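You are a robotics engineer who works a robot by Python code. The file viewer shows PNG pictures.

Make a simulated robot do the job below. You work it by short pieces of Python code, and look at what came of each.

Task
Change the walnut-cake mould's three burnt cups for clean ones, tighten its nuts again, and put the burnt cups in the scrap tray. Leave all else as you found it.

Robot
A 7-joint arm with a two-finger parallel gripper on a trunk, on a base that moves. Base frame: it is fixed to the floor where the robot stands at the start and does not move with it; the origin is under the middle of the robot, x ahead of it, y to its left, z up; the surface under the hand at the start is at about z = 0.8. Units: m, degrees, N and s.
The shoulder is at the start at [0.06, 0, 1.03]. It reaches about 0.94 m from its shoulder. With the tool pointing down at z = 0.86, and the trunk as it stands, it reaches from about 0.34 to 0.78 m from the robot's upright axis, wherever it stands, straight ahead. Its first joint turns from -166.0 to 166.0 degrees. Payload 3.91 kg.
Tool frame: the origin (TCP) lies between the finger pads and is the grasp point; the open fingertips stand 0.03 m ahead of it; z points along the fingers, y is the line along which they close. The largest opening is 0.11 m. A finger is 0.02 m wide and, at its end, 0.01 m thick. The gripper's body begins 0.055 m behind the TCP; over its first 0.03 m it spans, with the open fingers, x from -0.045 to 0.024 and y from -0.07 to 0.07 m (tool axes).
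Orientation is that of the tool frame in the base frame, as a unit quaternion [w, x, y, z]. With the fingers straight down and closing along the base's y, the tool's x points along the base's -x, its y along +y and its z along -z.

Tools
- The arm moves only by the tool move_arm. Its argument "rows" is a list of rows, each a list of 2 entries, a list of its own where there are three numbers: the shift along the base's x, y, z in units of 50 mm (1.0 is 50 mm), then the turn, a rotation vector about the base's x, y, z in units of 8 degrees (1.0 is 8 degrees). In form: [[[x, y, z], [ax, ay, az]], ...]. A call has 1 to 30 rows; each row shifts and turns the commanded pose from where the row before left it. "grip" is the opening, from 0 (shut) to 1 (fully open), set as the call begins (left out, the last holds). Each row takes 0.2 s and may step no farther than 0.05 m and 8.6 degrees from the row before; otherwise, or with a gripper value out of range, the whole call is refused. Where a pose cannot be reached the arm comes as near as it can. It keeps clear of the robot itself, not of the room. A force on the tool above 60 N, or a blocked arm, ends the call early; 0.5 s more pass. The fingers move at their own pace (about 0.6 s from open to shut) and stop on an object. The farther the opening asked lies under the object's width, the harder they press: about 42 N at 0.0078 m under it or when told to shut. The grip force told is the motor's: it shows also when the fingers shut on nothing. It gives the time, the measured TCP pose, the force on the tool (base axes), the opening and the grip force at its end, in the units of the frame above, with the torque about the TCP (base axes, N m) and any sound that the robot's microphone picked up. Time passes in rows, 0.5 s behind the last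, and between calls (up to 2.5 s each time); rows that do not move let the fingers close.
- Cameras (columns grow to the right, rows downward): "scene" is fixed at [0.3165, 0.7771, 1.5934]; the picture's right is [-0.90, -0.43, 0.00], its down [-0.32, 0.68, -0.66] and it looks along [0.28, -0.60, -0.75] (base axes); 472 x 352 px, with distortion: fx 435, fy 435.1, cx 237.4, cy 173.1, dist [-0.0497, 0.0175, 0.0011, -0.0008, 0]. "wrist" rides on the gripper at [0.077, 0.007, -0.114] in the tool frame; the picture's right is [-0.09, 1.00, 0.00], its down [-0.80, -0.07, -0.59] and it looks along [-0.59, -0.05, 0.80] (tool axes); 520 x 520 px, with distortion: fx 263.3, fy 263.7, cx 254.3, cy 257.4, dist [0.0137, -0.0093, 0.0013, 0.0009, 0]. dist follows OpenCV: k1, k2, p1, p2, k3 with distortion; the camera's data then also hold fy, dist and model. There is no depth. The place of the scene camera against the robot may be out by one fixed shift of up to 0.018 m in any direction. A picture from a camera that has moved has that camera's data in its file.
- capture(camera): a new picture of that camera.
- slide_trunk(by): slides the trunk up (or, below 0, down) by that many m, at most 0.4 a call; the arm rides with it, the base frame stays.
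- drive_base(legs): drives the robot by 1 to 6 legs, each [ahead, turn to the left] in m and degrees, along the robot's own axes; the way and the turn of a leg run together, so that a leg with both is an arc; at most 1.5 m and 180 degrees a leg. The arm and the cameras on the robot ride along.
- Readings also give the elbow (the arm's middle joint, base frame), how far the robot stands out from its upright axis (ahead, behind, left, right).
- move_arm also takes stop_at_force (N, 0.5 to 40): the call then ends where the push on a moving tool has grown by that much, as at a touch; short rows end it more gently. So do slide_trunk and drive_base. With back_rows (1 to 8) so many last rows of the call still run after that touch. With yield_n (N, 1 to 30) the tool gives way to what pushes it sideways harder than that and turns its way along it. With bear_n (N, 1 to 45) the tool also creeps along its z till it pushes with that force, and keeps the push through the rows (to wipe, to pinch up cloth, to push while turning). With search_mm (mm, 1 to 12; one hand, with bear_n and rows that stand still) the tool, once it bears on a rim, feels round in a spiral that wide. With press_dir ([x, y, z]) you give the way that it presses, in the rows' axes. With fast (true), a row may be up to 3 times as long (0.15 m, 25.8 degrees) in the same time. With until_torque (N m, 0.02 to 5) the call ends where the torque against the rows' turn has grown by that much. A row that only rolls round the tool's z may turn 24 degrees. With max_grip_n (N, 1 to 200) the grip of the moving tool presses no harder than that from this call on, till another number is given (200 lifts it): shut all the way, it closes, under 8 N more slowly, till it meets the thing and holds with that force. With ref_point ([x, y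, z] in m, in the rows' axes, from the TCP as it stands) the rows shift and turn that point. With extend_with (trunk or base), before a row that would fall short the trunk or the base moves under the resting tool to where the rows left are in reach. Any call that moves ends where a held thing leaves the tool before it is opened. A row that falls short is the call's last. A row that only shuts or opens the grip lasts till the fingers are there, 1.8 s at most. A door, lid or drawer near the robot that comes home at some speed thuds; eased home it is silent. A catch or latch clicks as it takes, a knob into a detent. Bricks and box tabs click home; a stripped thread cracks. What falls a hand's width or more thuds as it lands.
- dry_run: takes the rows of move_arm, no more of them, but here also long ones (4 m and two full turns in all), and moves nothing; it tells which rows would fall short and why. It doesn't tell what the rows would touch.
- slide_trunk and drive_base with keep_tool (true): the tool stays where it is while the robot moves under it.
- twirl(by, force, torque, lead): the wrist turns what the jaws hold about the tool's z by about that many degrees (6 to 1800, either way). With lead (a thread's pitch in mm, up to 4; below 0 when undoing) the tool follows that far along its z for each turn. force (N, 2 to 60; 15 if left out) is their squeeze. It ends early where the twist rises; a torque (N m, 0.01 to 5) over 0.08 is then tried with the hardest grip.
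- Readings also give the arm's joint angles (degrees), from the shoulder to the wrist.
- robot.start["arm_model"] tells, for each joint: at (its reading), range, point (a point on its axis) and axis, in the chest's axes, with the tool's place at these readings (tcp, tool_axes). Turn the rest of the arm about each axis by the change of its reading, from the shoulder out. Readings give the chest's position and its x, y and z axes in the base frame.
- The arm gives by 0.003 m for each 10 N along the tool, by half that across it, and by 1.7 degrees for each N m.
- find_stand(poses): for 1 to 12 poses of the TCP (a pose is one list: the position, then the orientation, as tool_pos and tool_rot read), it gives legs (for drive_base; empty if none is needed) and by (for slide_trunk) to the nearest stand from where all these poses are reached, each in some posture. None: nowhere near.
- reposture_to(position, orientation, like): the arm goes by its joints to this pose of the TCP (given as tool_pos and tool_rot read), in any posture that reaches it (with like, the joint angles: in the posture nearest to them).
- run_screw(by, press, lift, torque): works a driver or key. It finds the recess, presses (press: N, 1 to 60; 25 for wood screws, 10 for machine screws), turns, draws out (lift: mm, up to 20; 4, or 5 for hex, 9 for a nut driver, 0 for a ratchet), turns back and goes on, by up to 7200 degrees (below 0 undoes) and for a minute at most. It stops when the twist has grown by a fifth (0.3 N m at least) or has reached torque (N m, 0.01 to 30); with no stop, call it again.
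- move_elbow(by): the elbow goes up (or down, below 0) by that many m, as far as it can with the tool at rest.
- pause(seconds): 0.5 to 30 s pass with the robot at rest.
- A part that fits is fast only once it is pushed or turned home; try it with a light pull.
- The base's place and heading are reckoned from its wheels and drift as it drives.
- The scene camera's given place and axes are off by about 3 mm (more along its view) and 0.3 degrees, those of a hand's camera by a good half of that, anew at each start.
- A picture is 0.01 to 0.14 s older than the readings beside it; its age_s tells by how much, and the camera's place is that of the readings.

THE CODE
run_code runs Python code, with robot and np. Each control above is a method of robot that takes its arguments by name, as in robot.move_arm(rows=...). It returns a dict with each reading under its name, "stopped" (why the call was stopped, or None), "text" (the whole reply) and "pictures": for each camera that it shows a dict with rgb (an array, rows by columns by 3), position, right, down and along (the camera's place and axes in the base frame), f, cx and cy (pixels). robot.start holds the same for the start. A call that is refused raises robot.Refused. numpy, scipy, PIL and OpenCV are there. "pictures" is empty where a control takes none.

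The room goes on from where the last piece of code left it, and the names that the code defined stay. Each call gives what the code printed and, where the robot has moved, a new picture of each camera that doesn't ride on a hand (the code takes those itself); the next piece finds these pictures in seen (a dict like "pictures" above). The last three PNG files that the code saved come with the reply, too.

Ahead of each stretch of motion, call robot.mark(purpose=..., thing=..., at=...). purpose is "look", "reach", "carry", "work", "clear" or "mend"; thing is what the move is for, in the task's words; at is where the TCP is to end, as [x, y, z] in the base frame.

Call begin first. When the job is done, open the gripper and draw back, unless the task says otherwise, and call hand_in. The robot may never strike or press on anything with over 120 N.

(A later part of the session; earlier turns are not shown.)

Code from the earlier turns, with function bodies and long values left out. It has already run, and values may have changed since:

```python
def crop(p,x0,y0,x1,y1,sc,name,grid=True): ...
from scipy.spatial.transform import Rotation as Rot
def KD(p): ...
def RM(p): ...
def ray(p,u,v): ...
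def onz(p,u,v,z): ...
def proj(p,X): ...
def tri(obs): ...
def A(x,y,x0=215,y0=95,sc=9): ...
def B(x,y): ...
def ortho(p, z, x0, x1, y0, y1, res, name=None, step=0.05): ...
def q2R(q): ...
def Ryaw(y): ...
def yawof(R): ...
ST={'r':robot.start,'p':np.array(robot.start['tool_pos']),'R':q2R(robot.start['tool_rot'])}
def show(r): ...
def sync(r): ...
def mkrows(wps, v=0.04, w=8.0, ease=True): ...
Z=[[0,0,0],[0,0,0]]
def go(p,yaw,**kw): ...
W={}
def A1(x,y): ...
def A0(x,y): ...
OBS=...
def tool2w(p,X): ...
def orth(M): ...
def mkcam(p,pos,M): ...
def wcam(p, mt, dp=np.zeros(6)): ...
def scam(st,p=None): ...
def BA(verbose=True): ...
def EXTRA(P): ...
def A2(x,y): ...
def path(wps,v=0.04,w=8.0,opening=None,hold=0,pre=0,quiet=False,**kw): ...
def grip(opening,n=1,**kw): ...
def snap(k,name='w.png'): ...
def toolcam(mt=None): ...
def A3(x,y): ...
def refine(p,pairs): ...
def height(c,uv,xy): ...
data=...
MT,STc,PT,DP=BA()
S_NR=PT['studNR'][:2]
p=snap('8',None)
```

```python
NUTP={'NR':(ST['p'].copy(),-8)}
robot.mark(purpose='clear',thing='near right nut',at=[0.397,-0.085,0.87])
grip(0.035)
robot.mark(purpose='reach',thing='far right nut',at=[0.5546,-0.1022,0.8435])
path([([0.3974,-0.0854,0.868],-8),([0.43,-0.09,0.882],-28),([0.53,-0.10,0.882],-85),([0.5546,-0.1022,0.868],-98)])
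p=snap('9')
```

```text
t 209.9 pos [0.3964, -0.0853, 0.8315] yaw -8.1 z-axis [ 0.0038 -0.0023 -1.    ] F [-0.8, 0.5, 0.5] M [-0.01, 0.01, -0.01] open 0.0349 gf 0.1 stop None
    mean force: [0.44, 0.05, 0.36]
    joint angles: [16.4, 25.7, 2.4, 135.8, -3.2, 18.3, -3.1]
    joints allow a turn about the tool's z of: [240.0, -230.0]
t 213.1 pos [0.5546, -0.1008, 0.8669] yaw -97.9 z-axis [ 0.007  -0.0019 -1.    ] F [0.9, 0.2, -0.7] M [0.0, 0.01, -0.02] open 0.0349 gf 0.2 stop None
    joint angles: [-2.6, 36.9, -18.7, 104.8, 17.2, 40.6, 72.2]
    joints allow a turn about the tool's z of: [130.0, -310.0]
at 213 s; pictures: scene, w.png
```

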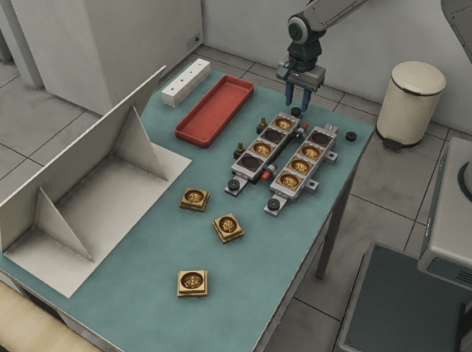

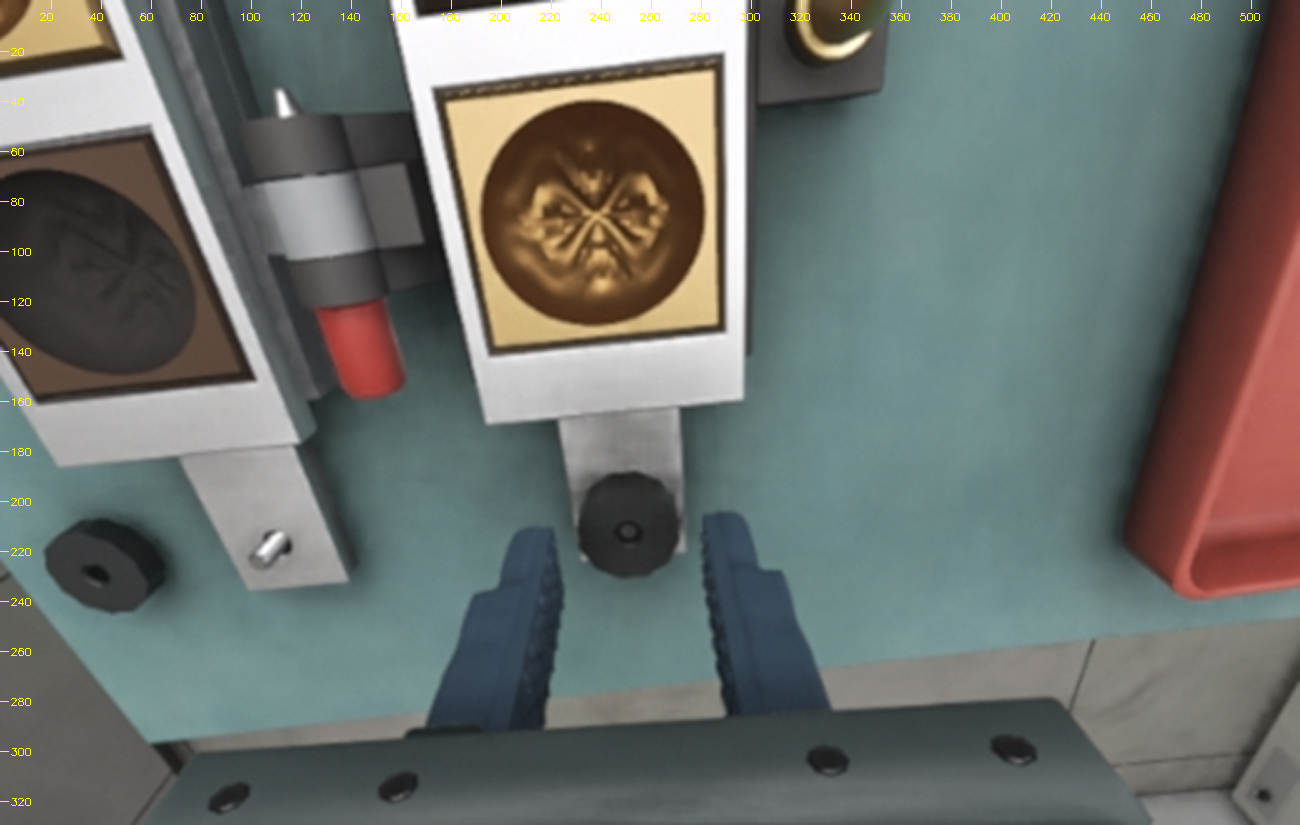

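```python
crop(W['9'],10,10,310,250,5,'a.png')
c=wcam(W['9'],MT)
for k in ['studFR','studNR','Fc1','Fc2','Nc1','Nc2','tabN1','tabN2','w1','w2','w3']: 
    uv=proj(c,PT[k])[0]; print(k,uv,(uv+.5-[10,10])*5)
```

```text
studFR [250.2883 213.3949] [1203.9415 1019.4747]
studNR [101.1509 226.3602] [ 458.2544 1084.3011]
Fc1 [192.6798 172.502 ] [915.8989 815.0101]
Fc2 [295.6908 161.5739] [1430.9538  760.3693]
Nc1 [ 21.0894 189.1183] [ 57.9469 898.0916]
Nc2 [117.3126 178.8803] [539.0632 846.9017]
tabN1 [ 96.5973 237.3295] [ 435.4867 1139.1477]
tabN2 [137.1358 233.4039] [ 638.179  1119.5193]
w1 [ 11.8345 162.915 ] [ 11.6726 767.0752]
w2 [ 99.5493 154.0326] [450.2467 722.663 ]
w3 [57.4413 52.8243] [239.7064 216.6216]
at 213 s; pictures: a.png
```

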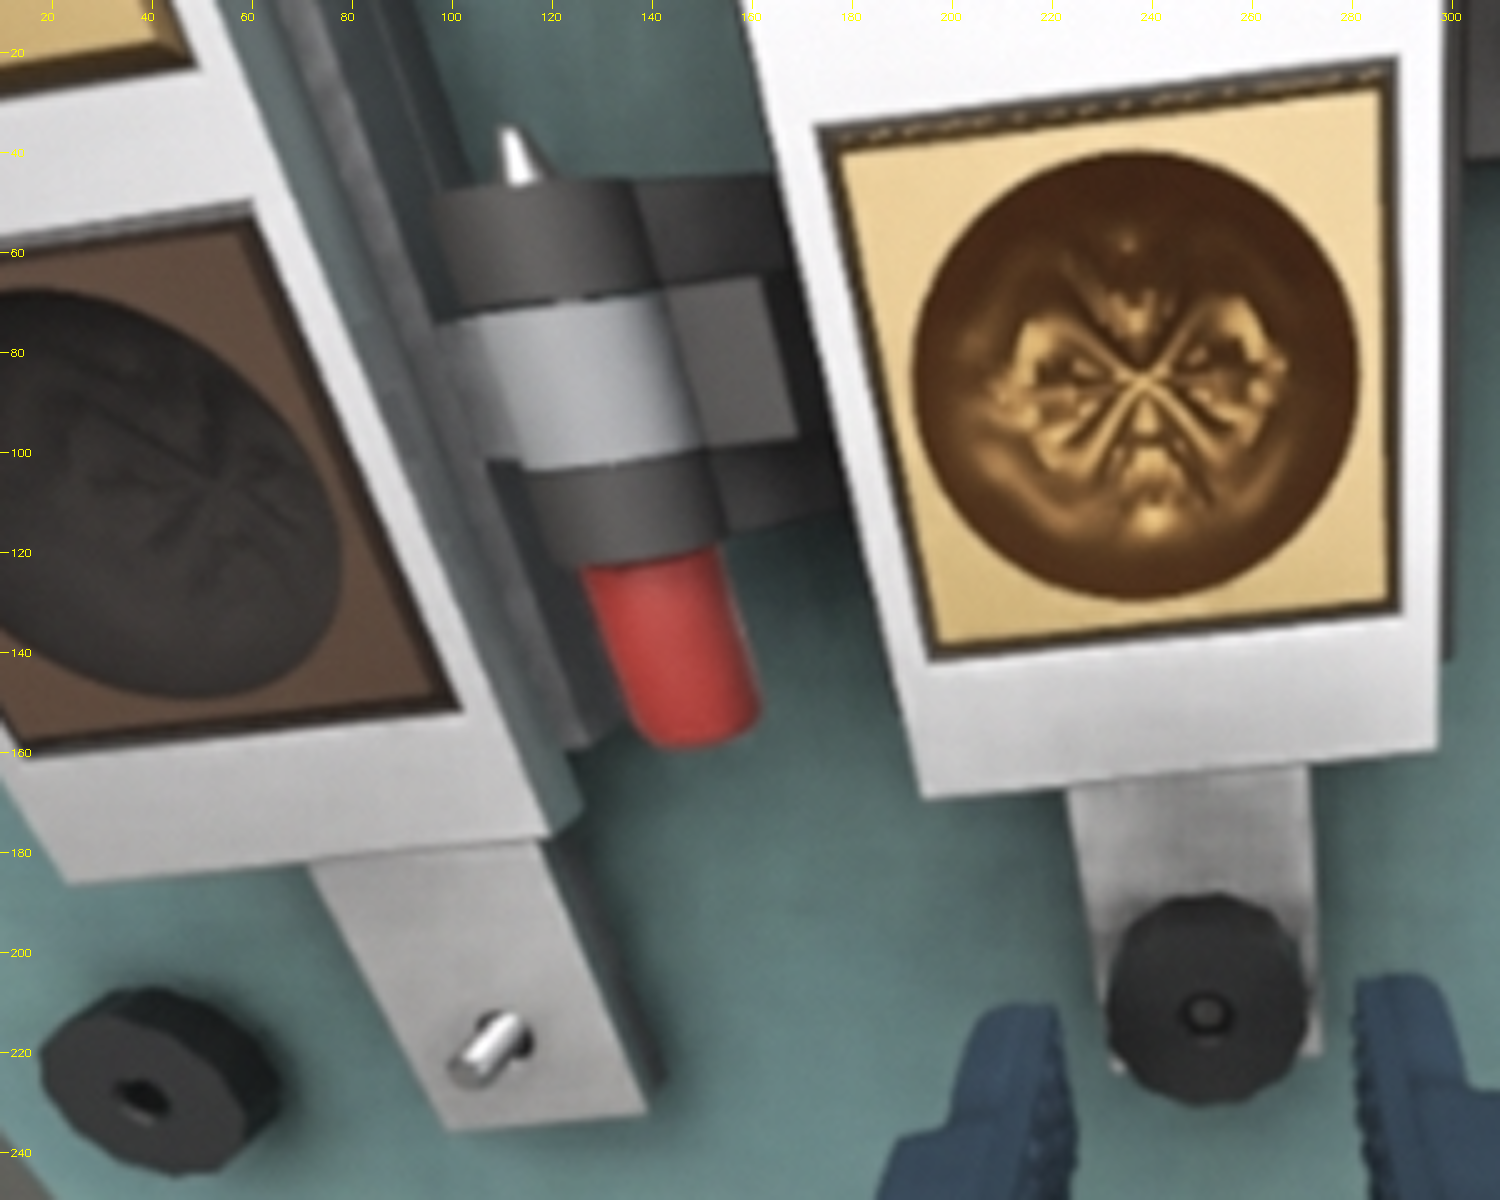

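```python
def A9(x,y): return A(x,y,10,10,5)
for k,xy in dict(studFR=(1208,1014),studNR=(468,1071),Fc1=(921,799),Fc2=(1439,748),Nc1=(66,885),Nc2=(553,836),tabN1=(448,1131),tabN2=(648,1113),w1=(25,757),w2=(463,711),w3=(252,199)).items(): OBS[k].append(('9',A9(*xy)))
MT,STc,PT,DP=BA(); TC=toolcam()
c=wcam(W['9'],MT,DP['9']); print(c['tp'],DP['9'])
for xy in [(815,125),(1398,56),(1402,613),(927,663)]: print('win',onz(c,*A9(*xy),0.8303))
for xy in [(839,155),(1381,91),(1386,597),(937,644)]: print('cup',onz(c,*A9(*xy),0.8303))
print('hole',onz(c,*A9(505,1036),0.8097),onz(c,*A9(476,1025),0.8097),onz(c,*A9(534,1047),0.8097))
```

```text
cost 29.262083361984935 272 mount [0.0031 0.0014 0.0007] [-0.1021 -0.0893 -0.0793] scene [-0.0017 -0.0062 -0.0137] [0.1282 0.0487 0.0711] 0.01049554850840733
studNR [ 0.4526 -0.088   0.8201]
studFR [ 0.5549 -0.1021  0.8209]
tabN1 [ 0.4349 -0.1009  0.8086]
tabN2 [ 0.4663 -0.105   0.8084]
tabF1 [ 0.5366 -0.1145  0.8085]
tabF2 [ 0.5687 -0.1184  0.8085]
Nc1 [ 0.4275 -0.0508  0.8295]
Nc2 [ 0.4862 -0.0583  0.8292]
Fc1 [ 0.53   -0.0642  0.8292]
Fc2 [ 0.5887 -0.0718  0.8292]
w1 [ 0.4336 -0.0368  0.8293]
w2 [ 0.484  -0.0435  0.8292]
w3 [0.4901 0.0008 0.8291]
w4 [0.4395 0.0071 0.8291]
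Fc3 [0.6195 0.1614 0.8293]
Fc4 [0.5618 0.1691 0.8288]
studFL [0.5948 0.1985 0.8204]
holeR [0.4207 0.0144 0.8186]
holeL [0.4349 0.121  0.8187]
pinR [ 0.6123 -0.0111  0.8485]
pinL [0.6269 0.0954 0.8485]
tcorner [ 0.3495 -0.161   0.7936]
[ 0.5554 -0.1012  0.8681] [-0.0003 -0.0003  0.0005  0.0004  0.0017 -0.0005]
win [ 0.542  -0.006   0.8303]
win [ 0.5925 -0.013   0.8303]
win [ 0.5865 -0.0566  0.8303]
win [ 0.5359 -0.05    0.8303]
cup [ 0.5433 -0.0084  0.8303]
cup [ 0.5907 -0.0149  0.8303]
cup [ 0.5851 -0.0547  0.8303]
cup [ 0.5377 -0.0485  0.8303]
hole [ 0.4533 -0.0881  0.8097] [ 0.4502 -0.0855  0.8097] [ 0.4564 -0.0906  0.8097]
at 213 s; pictures: none, as the robot has not moved
```

```python
STUD={'NR':np.array([0.4526,-0.0880]),'FR':np.array([0.5549,-0.1021]),'FL':np.array([0.5948,0.1980])}
STUD['NL']=STUD['FL']+STUD['NR']-STUD['FR']
ST['p']=np.array([0.5551,-0.1014,0.8678])
go([*STUD['FR'],0.8432],-98,v=0.02,stop_at_force=8)
grip(0,n=4,max_grip_n=200)
robot.mark(purpose='work',thing='far right nut',at=[*STUD['FR'],0.848])
def roll(deg,step=24,hold=0,quiet=False,**kw):
    # pure rolls about the tool's own z; deg>0 is counter-clockwise from above
    ax=-ST['R'].as_matrix()[:,2]
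    n=int(np.ceil(abs(deg)/step-1e-9)); rows=[[[0,0,0],list(map(float,ax*deg/n/8))]]*n+[Z]*hold
    r=robot.move_arm(rows=rows,**kw); ST['r']=r
    if r['stopped'] is None: ST['R']=Rot.from_rotvec(ax*np.radians(deg))*ST['R']
    else: sync(r)
    if not quiet: show(r)
    return r
roll(4,step=2,hold=2)
```

```text
t 214.6 pos [0.5546, -0.1033, 0.8416] yaw -97.7 z-axis [ 0.007  -0.0019 -1.    ] F [0.2, 0.2, -0.5] M [-0.01, -0.03, -0.02] open 0.0349 gf 0.1 stop None
    joint angles: [-1.5, 39.6, -17.5, 105.1, 18.3, 37.7, 70.9]
    joints allow a turn about the tool's z of: [130.0, -310.0]
t 215.7 pos [0.5543, -0.1031, 0.8417] yaw -97.9 z-axis [-0.0002 -0.0028 -1.    ] F [-0.1, -0.6, 1.0] M [-0.01, 0.02, -0.05] open 0.0267 gf 41.9 stop None
    mean force: [0.25, -0.37, 0.63]
    joint angles: [-1.8, 39.7, -17.8, 105.0, 18.1, 38.0, 71.3]
    joints allow a turn about the tool's z of: [130.0, -310.0]
t 216.6 pos [0.5544, -0.1031, 0.8417] yaw -94.1 z-axis [ 0.0013 -0.0043 -1.    ] F [1.5, -2.2, 0.1] M [-0.04, 0.03, -0.09] open 0.0267 gf 41.8 stop None
    mean force: [1.58, -2.19, -0.21]
    joint angles: [-1.1, 39.5, -16.9, 105.0, 17.2, 37.8, 68.3]
    joints allow a turn about the tool's z of: [140.0, -300.0]
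at 217 s; pictures: scene
```

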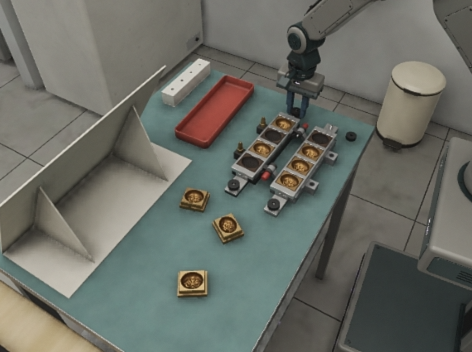

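```python
def rollrows(deg,step=24):
    ax=-ST['R'].as_matrix()[:,2]
    n=int(np.ceil(abs(deg)/step-1e-9)); return [[[0,0,0],list(map(float,ax*deg/n/8))]]*n, Rot.from_rotvec(ax*np.radians(deg))
def brief(r,tag=''):
    print(tag,'t',r['clock'],r['tool_pos'],'yaw %.1f'%yawof(q2R(r['tool_rot'])),'F',r.get('mean force',r['contact_force']),'M',r['moment'],'op',r['opening'],'gf',r['gripper_force'],'j',r['joint angles'],r['stopped'] or '',[l for l in r['text'].split('\n') if 'sound' in l or 'hear' in l])
def stroke(deg,opening,shift=(0,0,0),step=24,hold=0,tag='',pre=1,**kw):
    rows,dR=rollrows(deg,step); shift=np.array(shift,float)
    first=[Z]*pre+([[list(map(float,shift/0.05)),[0,0,0]]] if np.any(shift) else [])
    r=robot.move_arm(rows=first+rows+[Z]*hold,grip=float(opening/0.11),**kw); ST['r']=r
    if r['stopped'] is None: ST['R']=dR*ST['R']; ST['p']=ST['p']+shift
    else: sync(r)
    brief(r,tag); return r
r=stroke(220,0.0232,tag='turn',pre=0)
r=stroke(-276,0.034,shift=(0,0.0005,0.0015),tag='back')
r=stroke(276,0.0232,tag='turn')
```

```text
turn t 219.0 [0.5532, -0.0997, 0.8432] yaw 126.0 F [-2.8, 5.9, 0.0] M [0.15, 0.03, -0.03] op 0.027 gf 22.0 j [39.6, 44.7, 38.0, 105.1, -38.1, 43.8, -106.9]  []
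back t 223.0 [0.5554, -0.1002, 0.8446] yaw -149.9 F [-0.2, 0.8, 0.4] M [0.0, -0.03, 0.01] op 0.0342 gf 0.0 j [-11.3, 42.0, -30.3, 104.8, 30.3, 41.5, 114.2]  []
turn t 226.3 [0.5561, -0.1007, 0.8446] yaw 126.4 F [2.5, 4.1, 1.8] M [0.09, -0.1, -0.03] op 0.027 gf 20.9 j [40.0, 44.6, 38.3, 105.0, -38.5, 44.0, -107.4]  []
at 226 s; pictures: scene
```

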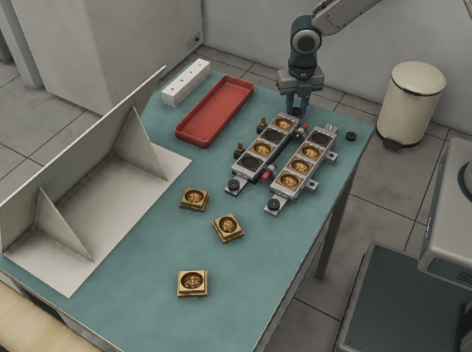

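```python
tot=500
for i in range(2):
    stroke(-276,0.034,shift=(0,0,0.0006),tag='back'); stroke(276,0.0232,tag='turn'); tot+=276
dz=0.0006
for i in range(4):
    stroke(-276,0.034,shift=(0,0,dz),tag='back')
    r=stroke(276,0.0232,shift=(0,0,0.003),pre=2,hold=2,tag='pull'); tot+=276; print(tot)
    if r['stopped'] or r['mean force'][2]>-2: break
    dz=0.0007-0.003
p=snap('10',None); crop(p,160,150,340,300,6,'a.png')
```

```text
back t 230.2 [0.5539, -0.1021, 0.8444] yaw -150.2 F [0.8, 0.6, -0.8] M [-0.04, 0.0, 0.0] op 0.0342 gf 0.0 j [-10.7, 41.8, -30.0, 105.1, 30.2, 41.2, 114.0]  []
turn t 233.3 [0.5551, -0.1012, 0.8448] yaw 126.5 F [0.3, 2.6, 0.8] M [-0.01, 0.02, -0.03] op 0.0256 gf 11.1 j [39.8, 44.7, 38.2, 104.8, -38.1, 44.1, -107.7]  []
back t 237.2 [0.5547, -0.1018, 0.8454] yaw -150.1 F [-0.5, -0.4, 0.1] M [-0.05, -0.01, -0.03] op 0.0336 gf 0.2 j [-11.2, 42.1, -30.4, 104.9, 30.6, 41.3, 113.8]  []
turn t 240.5 [0.5544, -0.1008, 0.8473] yaw 126.3 F [2.3, 3.6, 0.7] M [0.02, 0.08, -0.03] op 0.0253 gf 13.6 j [39.6, 44.3, 37.6, 105.0, -37.6, 43.7, -107.9]  []
back t 244.4 [0.5532, -0.1022, 0.8456] yaw -150.3 F [-0.4, -0.7, 0.0] M [-0.02, 0.03, -0.01] op 0.0338 gf 0.1 j [-11.2, 42.2, -30.6, 104.9, 30.7, 41.5, 113.8]  []
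pull t 248.2 [0.5544, -0.1005, 0.8479] yaw 126.4 F [-1.07, 5.26, -6.28] M [0.14, 0.12, -0.02] op 0.0254 gf 13.3 j [38.7, 43.8, 36.5, 105.1, -36.4, 43.3, -108.8]  []
1328
back t 252.4 [0.5532, -0.1031, 0.8459] yaw -150.3 F [-0.6, -0.6, -0.7] M [-0.02, -0.01, -0.01] op 0.0333 gf 0.0 j [-12.9, 42.9, -33.0, 105.0, 33.3, 42.1, 111.8]  []
pull t 256.4 [0.5543, -0.1015, 0.8493] yaw 126.8 F [0.29, 3.31, 0.04] M [0.12, 0.01, 0.01] op 0.0258 gf 13.4 j [38.3, 43.4, 36.0, 105.0, -35.6, 43.4, -109.7]  []
1604
at 256 s; pictures: scene, a.png
```

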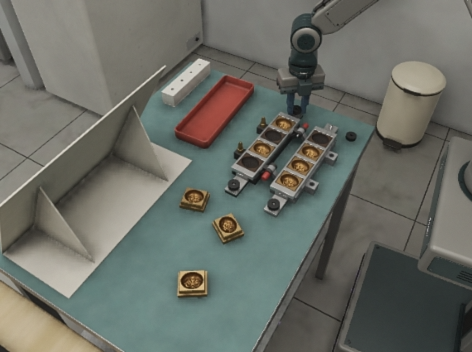

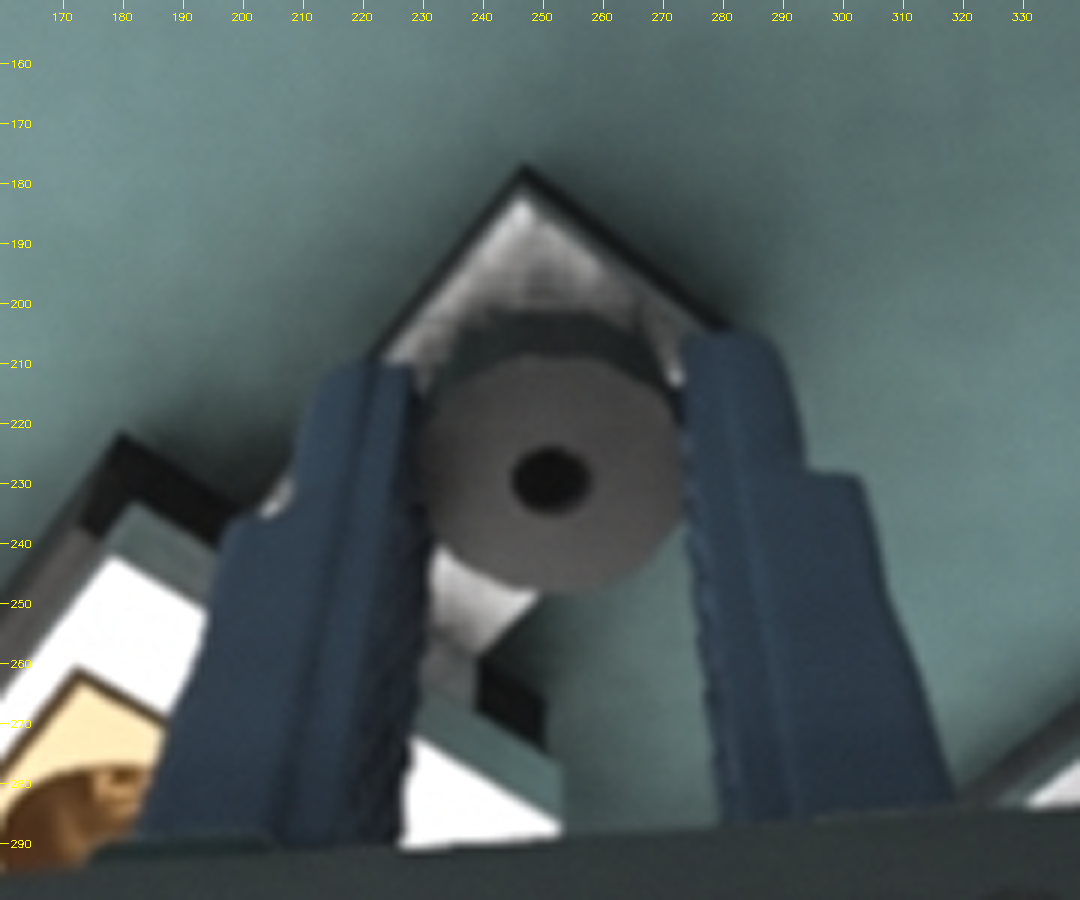

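```python
robot.mark(purpose='carry',thing='far right nut',at=[0.625,-0.115,0.832])
y=yawof(ST['R']); p0=ST['p'].copy()
r=go(p0+[0,0,0.010],y,v=0.004,stop_at_force=8,opening=0.0225)
assert r['stopped'] is None
path([(p0+[0,0,0.018],y),([0.615,-0.113,0.862],88),([0.625,-0.115,0.85],82),([0.625,-0.115,0.839],82)],v=0.025)
r=go([0.625,-0.115,0.826],82,v=0.002,stop_at_force=3)
assert r['stopped']
NUTP['FR']=(ST['p'].copy(),82)
robot.mark(purpose='clear',thing='far right nut',at=[0.625,-0.115,0.88])
grip(0.035)
robot.mark(purpose='reach',thing='far left nut',at=[*STUD['FL'],0.8435])
path([(ST['p']+[0,0,0.04],82),([0.61,-0.08,0.91],60),([0.595,0.17,0.91],-85),([*STUD['FL'],0.89],-98),([*STUD['FL'],0.87],-98)],w=8.4)
p=snap('11')
```

```text
t 257.6 pos [0.5549, -0.1016, 0.8591] yaw 126.4 z-axis [-0.0009 -0.0018 -1.    ] F [0.0, 0.2, -0.4] M [0.0, -0.02, 0.0] open 0.0258 gf 13.3 stop None
    joint angles: [38.4, 42.6, 36.3, 104.5, -34.9, 44.6, -110.0]
    joints allow a turn about the tool's z of: [360.0, -80.0]
t 259.6 pos [0.6245, -0.1148, 0.84] yaw 81.8 z-axis [-0.0002 -0.0028 -1.    ] F [0.4, 0.7, -0.7] M [0.0, 0.0, -0.01] open 0.0258 gf 13.8 stop None
    joint angles: [27.7, 49.3, 24.6, 88.6, -25.4, 47.8, -75.2]
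    joints allow a turn about the tool's z of: [300.0, -120.0]
t 261.3 pos [0.6247, -0.1143, 0.831] yaw 81.9 z-axis [ 0.  0. -1.] F [-0.6, 0.0, 0.5] M [0.02, 0.0, -0.01] open 0.0258 gf 13.4 stop stopped in row 6: the force on the tool changed by as much as was asked; the commanded pose now lies on the row's line, as far along as the tool got
    joint angles: [27.5, 50.1, 24.3, 88.4, -25.6, 47.1, -75.2]
    joints allow a turn about the tool's z of: [300.0, -120.0]
    stopped in row 6: the force on the tool changed by as much as was asked; the commanded pose now lies on the row's line, as far along as the tool got
t 261.9 pos [0.6249, -0.1165, 0.8312] yaw 82.0 z-axis [-0.0068  0.0047 -1.    ] F [0.5, -0.8, 0.5] M [0.02, -0.01, 0.02] open 0.0346 gf 0.0 stop None
    mean force: [-0.33, 0.22, -0.16]
    joint angles: [27.9, 50.4, 24.6, 88.0, -25.3, 47.6, -75.7]
    joints allow a turn about the tool's z of: [300.0, -120.0]
t 267.2 pos [0.5933, 0.197, 0.8692] yaw -98.0 z-axis [ 0.0009 -0.0072 -1.    ] F [-0.7, -0.4, 0.5] M [-0.01, 0.01, -0.01] open 0.0346 gf 0.1 stop None
    joint angles: [-30.6, 44.1, -15.1, 89.6, 13.7, 48.3, 108.3]
    joints allow a turn about the tool's z of: [90.0, -330.0]
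at 267 s; pictures: scene, w.png
```

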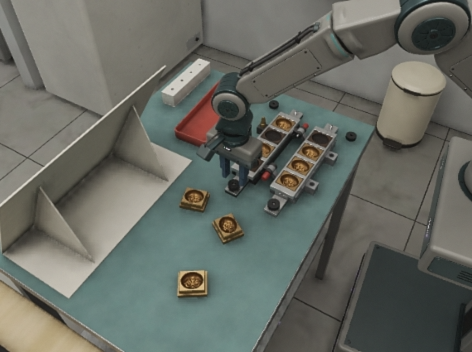

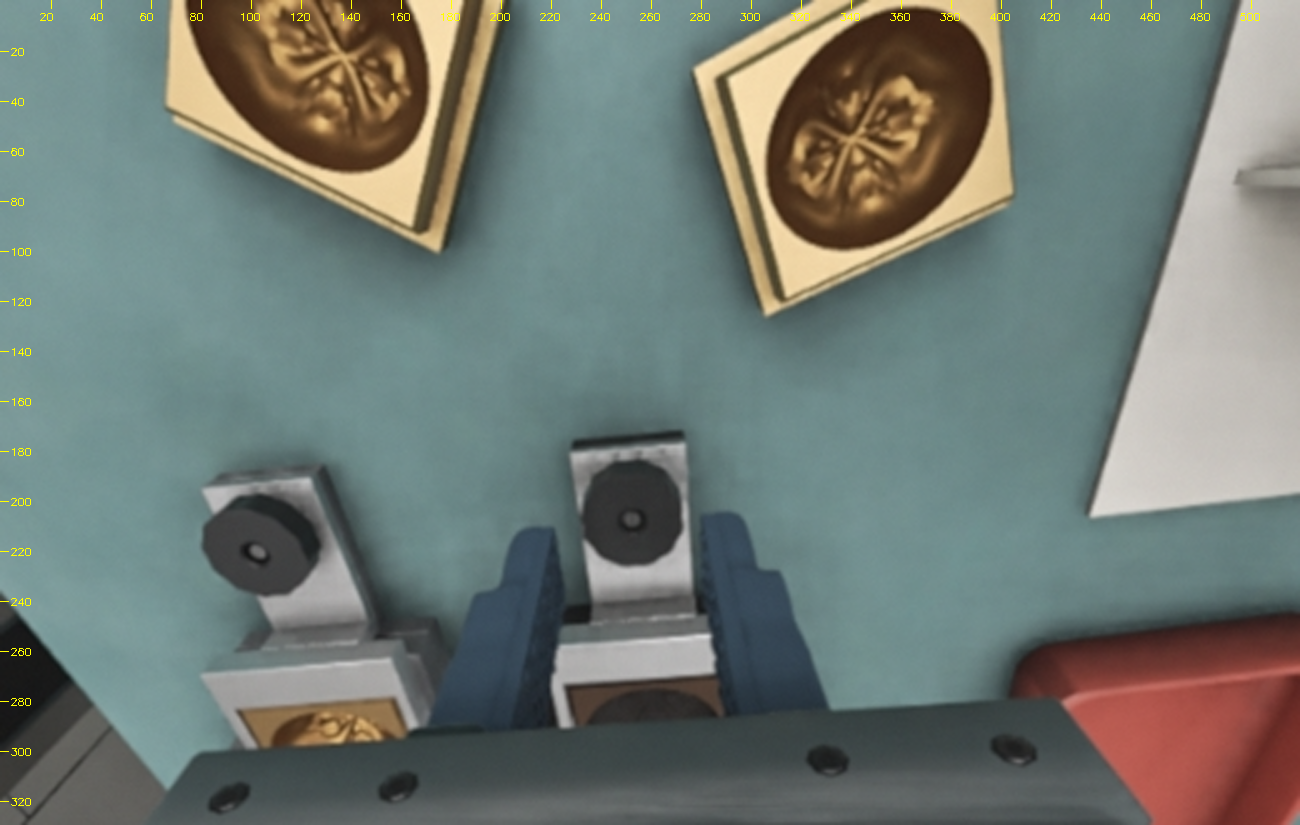

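```python
crop(W['11'],70,160,300,300,6,'a.png')
c=wcam(W['11'],MT); print(c['tp'],ST['p'])
print(onz(c,632/2.5-.5,519/2.5-.5,0.821),onz(c,259/2.5-.5,552/2.5-.5,0.821),STUD)
```

```text
[0.594  0.1977 0.8694] [0.5942 0.1976 0.8697]
[0.5946 0.1996 0.821 ] [0.492  0.2131 0.821 ] {'NR': array([ 0.4526, -0.088 ]), 'FR': array([ 0.5549, -0.1021]), 'FL': array([0.5948, 0.198 ]), 'NL': array([0.4925, 0.2121])}
at 267 s; pictures: a.png
```

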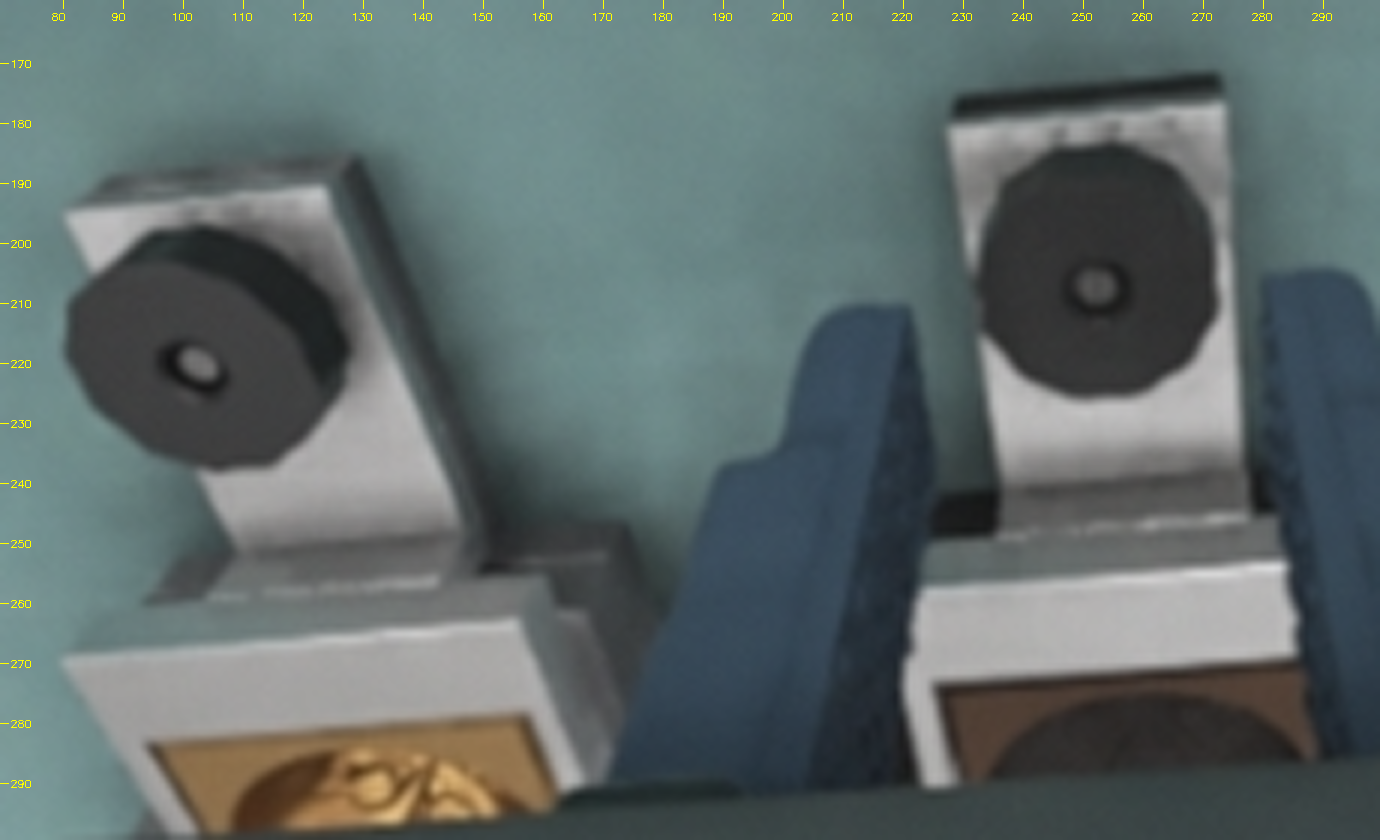

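```python
STUD['FL']=np.array([0.5947,0.1991]); STUD['NL']=np.array([0.4922,0.2129])
def undo(key,name,y0,lo,hi):
    r=go([*STUD[key],0.8437],y0,v=0.02,stop_at_force=8); assert r['stopped'] is None
    robot.mark(purpose='work',thing=name,at=[*STUD[key],0.849])
    r=stroke(hi-y0,0.021,tag='turn',pre=2); tot=hi-y0; dz=0.0008
    for i in range(7):
        assert r['stopped'] is None
        r=stroke(lo-hi,0.034,shift=(0,0,dz),tag='back'); assert r['stopped'] is None
        tot+=hi-lo
        if tot<1430: r=stroke(hi-lo,0.0228,tag='turn')
        else:
            r=stroke(hi-lo,0.0225,shift=(0,0,0.003),pre=2,hold=2,tag='pull'); print(tot)
            if r['stopped'] or r['mean force'][2]>-2: break
            dz=0.0007-0.003
    return r
r=undo('FL','far left nut',-98,-134,172)
p=snap('12',None); crop(p,160,150,340,300,6,'a.png')
```

```text
t 268.6 pos [0.5937, 0.198, 0.8447] yaw -97.9 z-axis [-0.0032 -0.0054 -1.    ] F [-0.1, -0.4, 0.4] M [-0.01, 0.0, 0.01] open 0.0346 gf 0.0 stop None
    joint angles: [-30.2, 46.5, -14.5, 89.8, 14.4, 45.8, 107.7]
    joints allow a turn about the tool's z of: [90.0, -330.0]
turn t 272.1 [0.5925, 0.1997, 0.8439] yaw 172.1 F [-3.0, 4.9, 0.6] M [0.09, 0.08, -0.01] op 0.0272 gf 28.8 j [9.9, 56.0, 47.9, 90.2, -47.7, 56.1, -118.8]  []
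back t 276.4 [0.5941, 0.1974, 0.8454] yaw -134.2 F [0.3, -0.2, -0.2] M [0.0, -0.01, 0.0] op 0.0342 gf 0.0 j [-35.9, 47.5, -23.2, 90.1, 23.4, 47.3, 137.6]  []
turn t 279.9 [0.5946, 0.2012, 0.8454] yaw 172.4 F [-0.2, 4.6, 0.2] M [0.09, -0.07, 0.0] op 0.0256 gf 14.8 j [9.6, 55.8, 47.5, 89.8, -47.3, 56.1, -119.4]  []
back t 284.2 [0.5948, 0.1976, 0.8465] yaw -134.1 F [0.4, 0.1, 0.2] M [0.01, -0.02, 0.01] op 0.0343 gf 0.0 j [-35.7, 47.4, -23.1, 90.1, 23.2, 47.2, 137.4]  []
turn t 287.7 [0.5945, 0.1995, 0.8468] yaw 172.8 F [-0.8, 3.3, 0.6] M [0.1, -0.05, -0.04] op 0.0256 gf 12.7 j [9.8, 56.0, 47.9, 89.8, -47.5, 56.4, -119.5]  []
back t 291.2 [0.5944, 0.1982, 0.8475] yaw -133.9 F [0.0, -0.1, 0.5] M [-0.03, -0.02, -0.02] op 0.0335 gf 0.0 j [-36.2, 47.6, -23.6, 89.8, 23.2, 47.7, 137.7]  []
turn t 294.9 [0.5945, 0.199, 0.8493] yaw 172.4 F [-1.0, 3.4, 1.9] M [0.06, -0.02, -0.05] op 0.0255 gf 13.2 j [9.8, 55.7, 47.8, 89.7, -47.1, 56.4, -119.7]  []
back t 298.6 [0.5959, 0.1968, 0.8483] yaw -134.2 F [0.0, -0.8, 0.0] M [0.04, 0.01, -0.01] op 0.0336 gf 0.1 j [-35.6, 47.2, -23.0, 90.2, 23.2, 47.2, 137.5]  []
pull t 302.6 [0.5937, 0.1995, 0.8509] yaw 172.7 F [-5.43, 4.05, -0.31] M [0.09, 0.14, -0.01] op 0.0255 gf 16.7 j [9.7, 55.3, 47.5, 89.7, -46.1, 56.4, -120.5]  []
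1494
at 303 s; pictures: scene, a.png
```

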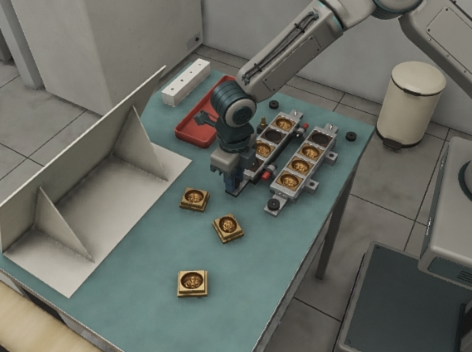

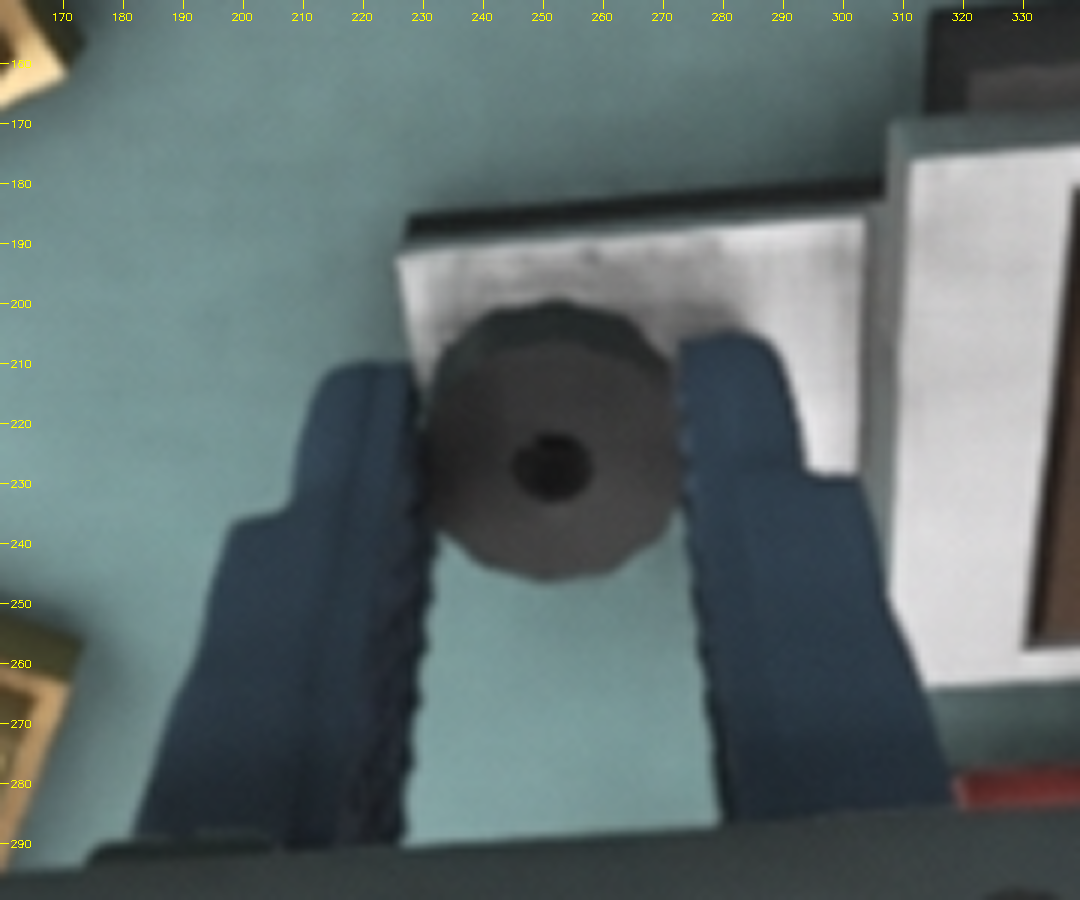

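```python
def park_nut(key,name,xy,yaw):
    robot.mark(purpose='carry',thing=name,at=[*xy,0.832])
    y=yawof(ST['R']); p0=ST['p'].copy(); xy=np.array(xy)
    r=go(p0+[0,0,0.009],y,v=0.004,stop_at_force=10,quiet=True); brief(r,'lift'); assert r['stopped'] is None
    path([(p0+[0,0,0.018],y),([*(xy+0.1*(p0[:2]-xy)),0.862],yaw+0.1*((y-yaw+180)%360-180)),([*xy,0.85],yaw),([*xy,0.840],yaw)],v=0.025,quiet=True)
    r=go([*xy,0.826],yaw,v=0.002,stop_at_force=3,quiet=True); brief(r,'down'); assert r['stopped']
    NUTP[key]=(ST['p'].copy(),yaw); snap('p'+key,None)
    robot.mark(purpose='clear',thing=name,at=[*xy,0.87])
    r=robot.move_arm(rows=[Z],grip=0.035/0.11); ST['r']=r
park_nut('FL','far left nut',(0.668,0.172),82)
robot.mark(purpose='reach',thing='near left nut',at=[*STUD['NL'],0.8437])
path([(ST['p']+[0,0,0.04],82),([0.65,0.18,0.89],60),([0.51,0.21,0.89],-75),([*STUD['NL'],0.87],-98)],w=8.4)
p=snap('13'); c=wcam(p,MT)
print(proj(c,[*STUD['NL'],0.821]))
```

```text
lift t 304.0 [0.595, 0.1977, 0.8611] yaw 172.2 F [-0.5, 0.1, -1.1] M [0.02, 0.0, 0.03] op 0.0255 gf 17.0 j [9.8, 54.4, 47.7, 89.7, -45.6, 57.0, -120.3]  []
down t 308.7 [0.6684, 0.1715, 0.8344] yaw 82.3 F [0.0, -0.4, 1.3] M [0.0, 0.02, 0.01] op 0.0255 gf 16.6 j [-0.1, 57.9, 28.1, 72.9, -28.7, 56.2, -49.3] stopped in row 6: the force on the tool changed by as much as was asked; the commanded pose now lies on the row's line, as far along as the tool got []
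t 314.6 pos [0.4906, 0.2138, 0.8696] yaw -98.3 z-axis [ 0.0032  0.0054 -1.    ] F [-0.3, 0.4, 0.0] M [-0.02, 0.01, -0.02] open 0.0355 gf 0.1 stop None
    joint angles: [-36.1, 33.4, -12.4, 110.0, 11.4, 37.4, 114.8]
    joints allow a turn about the tool's z of: [100.0, -350.0]
[[253.8928 210.7193]]
at 315 s; pictures: scene, w.png
```

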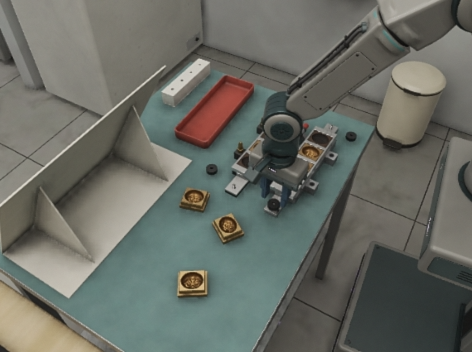

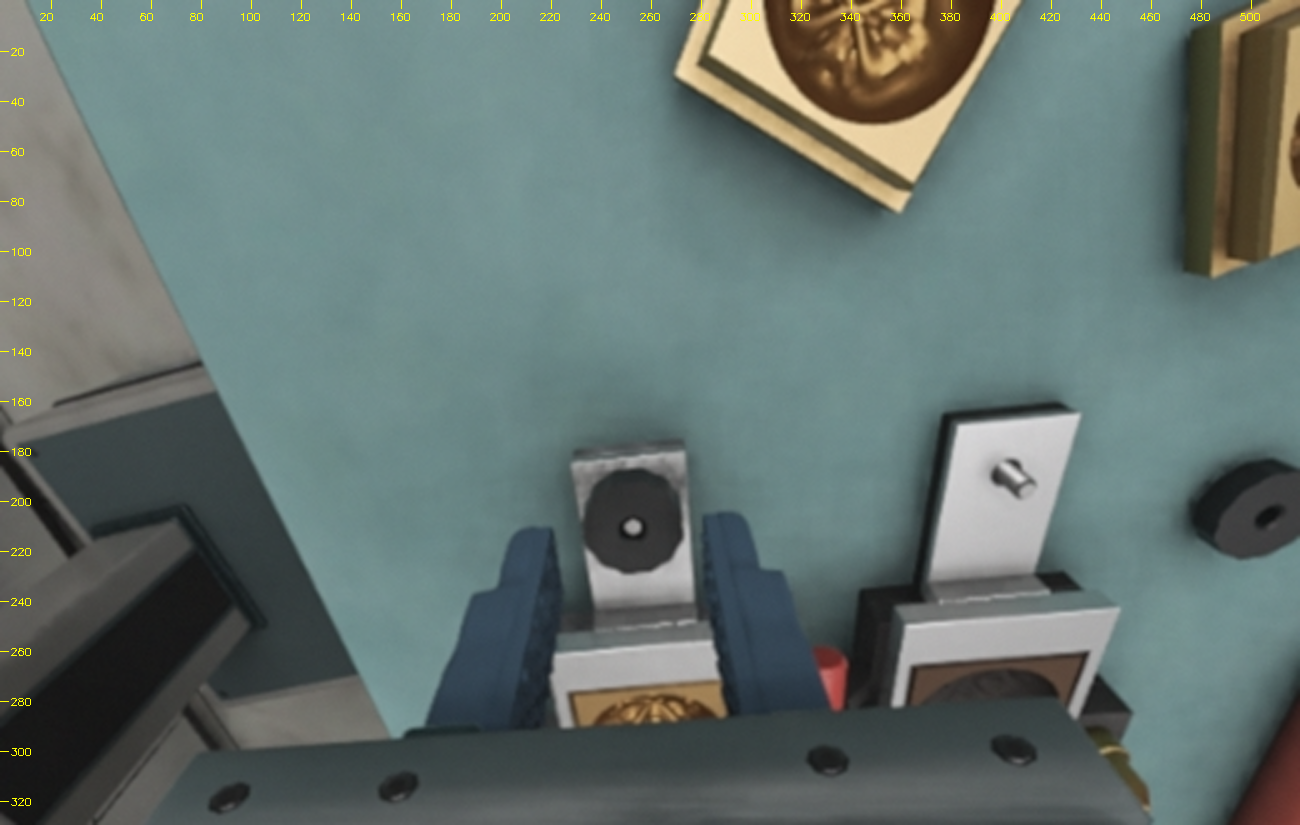

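```python
STUD['NL']=np.array([0.4919,0.2131])
r=undo('NL','near left nut',-98,-131,175)
if r['stopped'] is None and r['mean force'][2]>-2:
    park_nut('NL','near left nut',(0.428,0.20),82)
p=snap('14')
```

```text
t 316.0 pos [0.4913, 0.2126, 0.8451] yaw -98.0 z-axis [ 0.003   0.0026 -1.    ] F [-0.6, -0.5, -0.5] M [0.02, 0.03, 0.01] open 0.0355 gf 0.1 stop None
    joint angles: [-35.3, 36.2, -11.6, 110.4, 12.3, 34.3, 113.7]
    joints allow a turn about the tool's z of: [100.0, -350.0]
turn t 319.3 [0.4894, 0.2131, 0.8457] yaw 175.2 F [-6.0, 3.1, 2.9] M [-0.06, 0.08, -0.02] op 0.0269 gf 28.8 j [13.0, 49.7, 53.3, 110.2, -53.3, 49.1, -106.1]  []
back t 323.6 [0.4917, 0.2125, 0.8442] yaw -131.6 F [0.6, 0.2, 0.4] M [-0.01, 0.0, 0.0] op 0.034 gf 0.0 j [-42.0, 37.8, -20.4, 109.8, 21.6, 36.2, 139.5]  []
turn t 327.1 [0.4916, 0.214, 0.8452] yaw 175.0 F [-0.5, 0.8, 0.8] M [0.04, 0.04, 0.02] op 0.0253 gf 14.3 j [12.9, 49.6, 53.0, 110.0, -53.4, 48.9, -105.7]  []
back t 330.9 [0.4927, 0.2126, 0.8443] yaw -131.3 F [1.1, 0.7, 0.4] M [0.02, -0.01, -0.01] op 0.0345 gf 0.1 j [-41.7, 37.5, -20.0, 109.9, 21.2, 36.1, 139.5]  []
turn t 334.2 [0.4916, 0.2123, 0.8459] yaw 175.3 F [-0.8, 3.4, 2.0] M [0.03, 0.05, -0.05] op 0.0257 gf 12.7 j [13.1, 49.3, 53.0, 110.1, -53.1, 48.7, -106.6]  []
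back t 337.9 [0.4913, 0.2122, 0.8464] yaw -131.4 F [-0.3, -0.7, -0.5] M [-0.01, 0.0, -0.03] op 0.0335 gf 0.0 j [-41.6, 37.3, -19.9, 109.9, 21.0, 36.2, 139.8]  []
turn t 341.4 [0.4932, 0.2125, 0.8466] yaw 175.1 F [-1.9, 2.1, 1.4] M [0.08, 0.06, 0.01] op 0.0267 gf 19.7 j [13.2, 49.5, 53.2, 110.0, -53.3, 49.1, -106.2]  []
back t 345.1 [0.4921, 0.2113, 0.8462] yaw -131.2 F [0.8, 0.3, 0.3] M [0.02, 0.02, -0.01] op 0.0344 gf 0.1 j [-40.9, 36.8, -18.9, 110.2, 19.8, 36.0, 140.6]  []
pull t 349.1 [0.4929, 0.2124, 0.8511] yaw 175.3 F [-3.68, 1.32, 0.28] M [0.03, 0.12, 0.01] op 0.0268 gf 21.0 j [13.6, 49.3, 53.9, 109.9, -52.7, 49.7, -106.9]  []
1497
lift t 350.3 [0.4925, 0.2119, 0.8598] yaw 174.8 F [0.9, 0.1, -0.7] M [0.03, -0.01, -0.02] op 0.0268 gf 20.6 j [14.0, 48.3, 54.5, 109.9, -51.7, 50.4, -107.1]  []
down t 355.3 [0.4271, 0.1986, 0.833] yaw 81.6 F [-0.2, -0.3, 1.2] M [-0.01, -0.03, -0.02] op 0.0268 gf 20.8 j [-1.9, 35.8, 31.8, 122.7, -36.8, 31.0, -20.4] stopped in row 6: the force on the tool changed by as much as was asked; the commanded pose now lies on the row's line, as far along as the tool got []
at 356 s; pictures: scene, w.png
```

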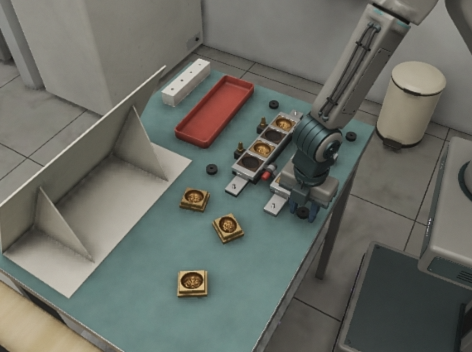

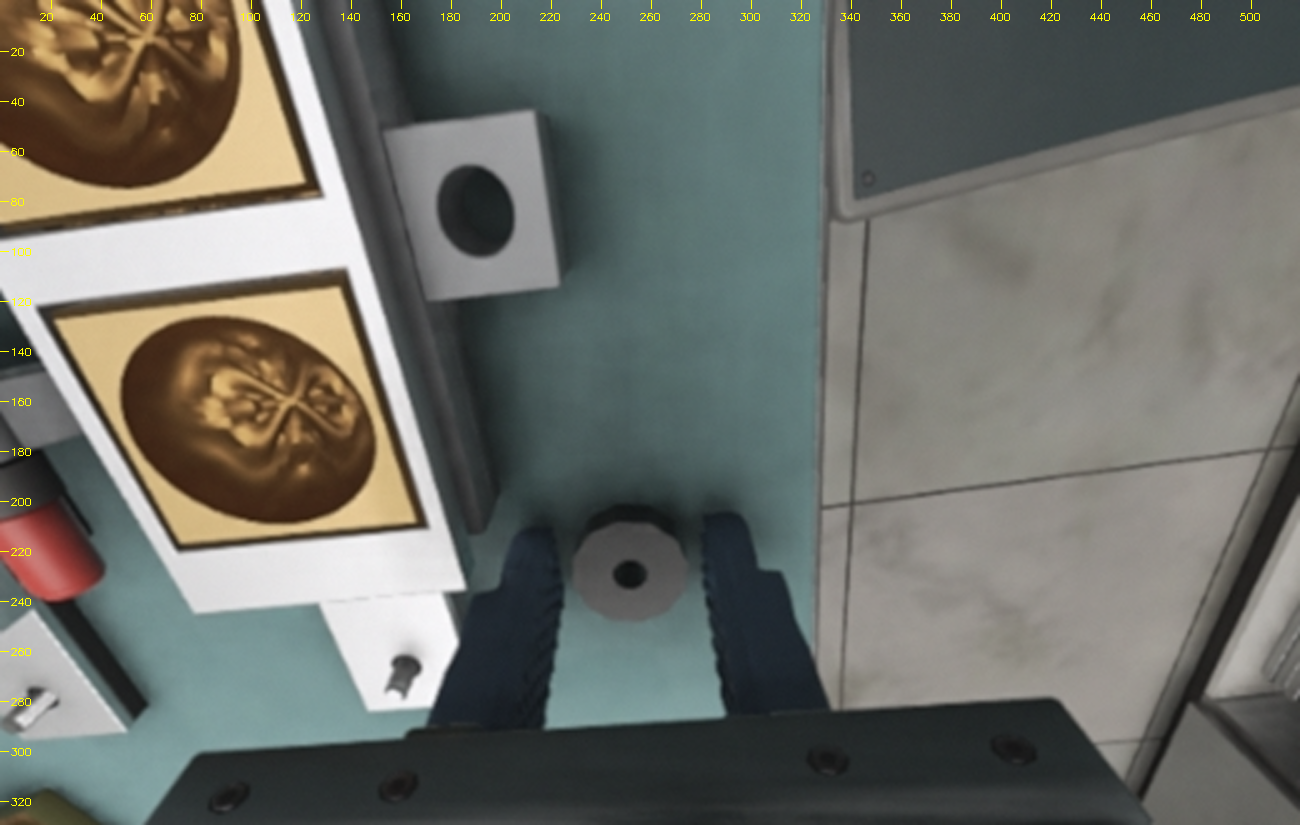

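```python
TH=np.radians(7.48); U=np.array([np.sin(TH),np.cos(TH),0]); V=np.array([np.cos(TH),-np.sin(TH),0]); YM=90-7.48
CEN={'N':np.r_[(STUD['NR']+STUD['NL'])/2,0],'F':np.r_[(STUD['FR']+STUD['FL'])/2,0]}
def M(h,u,v,z): return CEN[h]+u*U+v*V+[0,0,z]
def toM(h,X): d=X-CEN[h]; return np.array([d@U,d@V,X[2]])
def onplane(c,uv,P,n):
    o,d=ray(c,*uv); return o+d*((P-o)@n)/(d@n)
for k in ['Nc1','Nc2','w1','w2','w3','w4','tabN1','tabN2','holeR','holeL']: print(k,toM('N',PT[k]))
for k in ['Fc1','Fc2','Fc3','Fc4','pinR','pinL']: print(k,toM('F',PT[k]))
c=wcam(W['9'],MT,DP['9'])
for xy in [(553,836),(582,803),(268,0),(215,0)]: print(xy,toM('N',onplane(c,A9(*xy),M('N',0,0.0298,0),V)))
c=wcam(W['11'],MT)
def A11(x,y): return A(x,y,70,160,6)
for xy in [(519,619),(547,575),(61,657),(90,610)]: print(xy,toM('N',onplane(c,A11(*xy),M('N',0.1175,0,0),U)))
print('tab',[toM('N',onplane(c,A11(*xy),M('N',0.1675,0,0),U)) for xy in[(325,185),(63,212),(357,155),(115,176)]])
print('base',[toM('N',onz(c,*A11(627,522),z)) for z in (0.80,0.805,0.81)])
SC=scam(STc,seen['scene']); ortho(SC,0.80,0.3,0.9,-0.22,0.66,0.0007,'a.png')
crop(W['14'],110,0,240,290,4,'b.png')
```

```text
Nc1 [-0.1182 -0.0296  0.8295]
Nc2 [-0.118   0.0296  0.8292]
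w1 [-0.1035 -0.0254  0.8293]
w2 [-0.1036  0.0255  0.8292]
w3 [-0.0589  0.0258  0.8291]
w4 [-0.0592 -0.0252  0.8291]
tabN1 [-0.167  -0.0157  0.8086]
tabN2 [-0.1668  0.0159  0.8084]
holeR [-0.0545 -0.0448  0.8186]
holeL [ 0.0531 -0.0447  0.8187]
Fc1 [-0.1176 -0.0297  0.8292]
Fc2 [-0.1174  0.0295  0.8292]
Fc3 [0.1178 0.0296 0.8293]
Fc4 [ 0.1179 -0.0286  0.8288]
pinR [-0.0542  0.0449  0.8485]
pinL [0.0532 0.0455 0.8485]
(553, 836) [-0.1181  0.0298  0.8291]
(582, 803) [-0.1174  0.0298  0.8196]
(268, 0) [-0.0448  0.0298  0.821 ]
(215, 0) [-0.0457  0.0298  0.8297]
(519, 619) [0.1175 0.0284 0.8283]
(547, 575) [0.1175 0.0293 0.8193]
(61, 657) [ 0.1175 -0.0303  0.8286]
(90, 610) [ 0.1175 -0.0317  0.8188]
tab [array([0.1675, 0.0165, 0.8101]), array([ 0.1675, -0.0142,  0.8108]), array([0.1675, 0.0168, 0.8013]), array([ 0.1675, -0.0134,  0.8005])]
base [array([0.112 , 0.0334, 0.8   ]), array([0.1152, 0.0356, 0.805 ]), array([0.1185, 0.0377, 0.81  ])]
at 356 s; pictures: a.png, b.png
```

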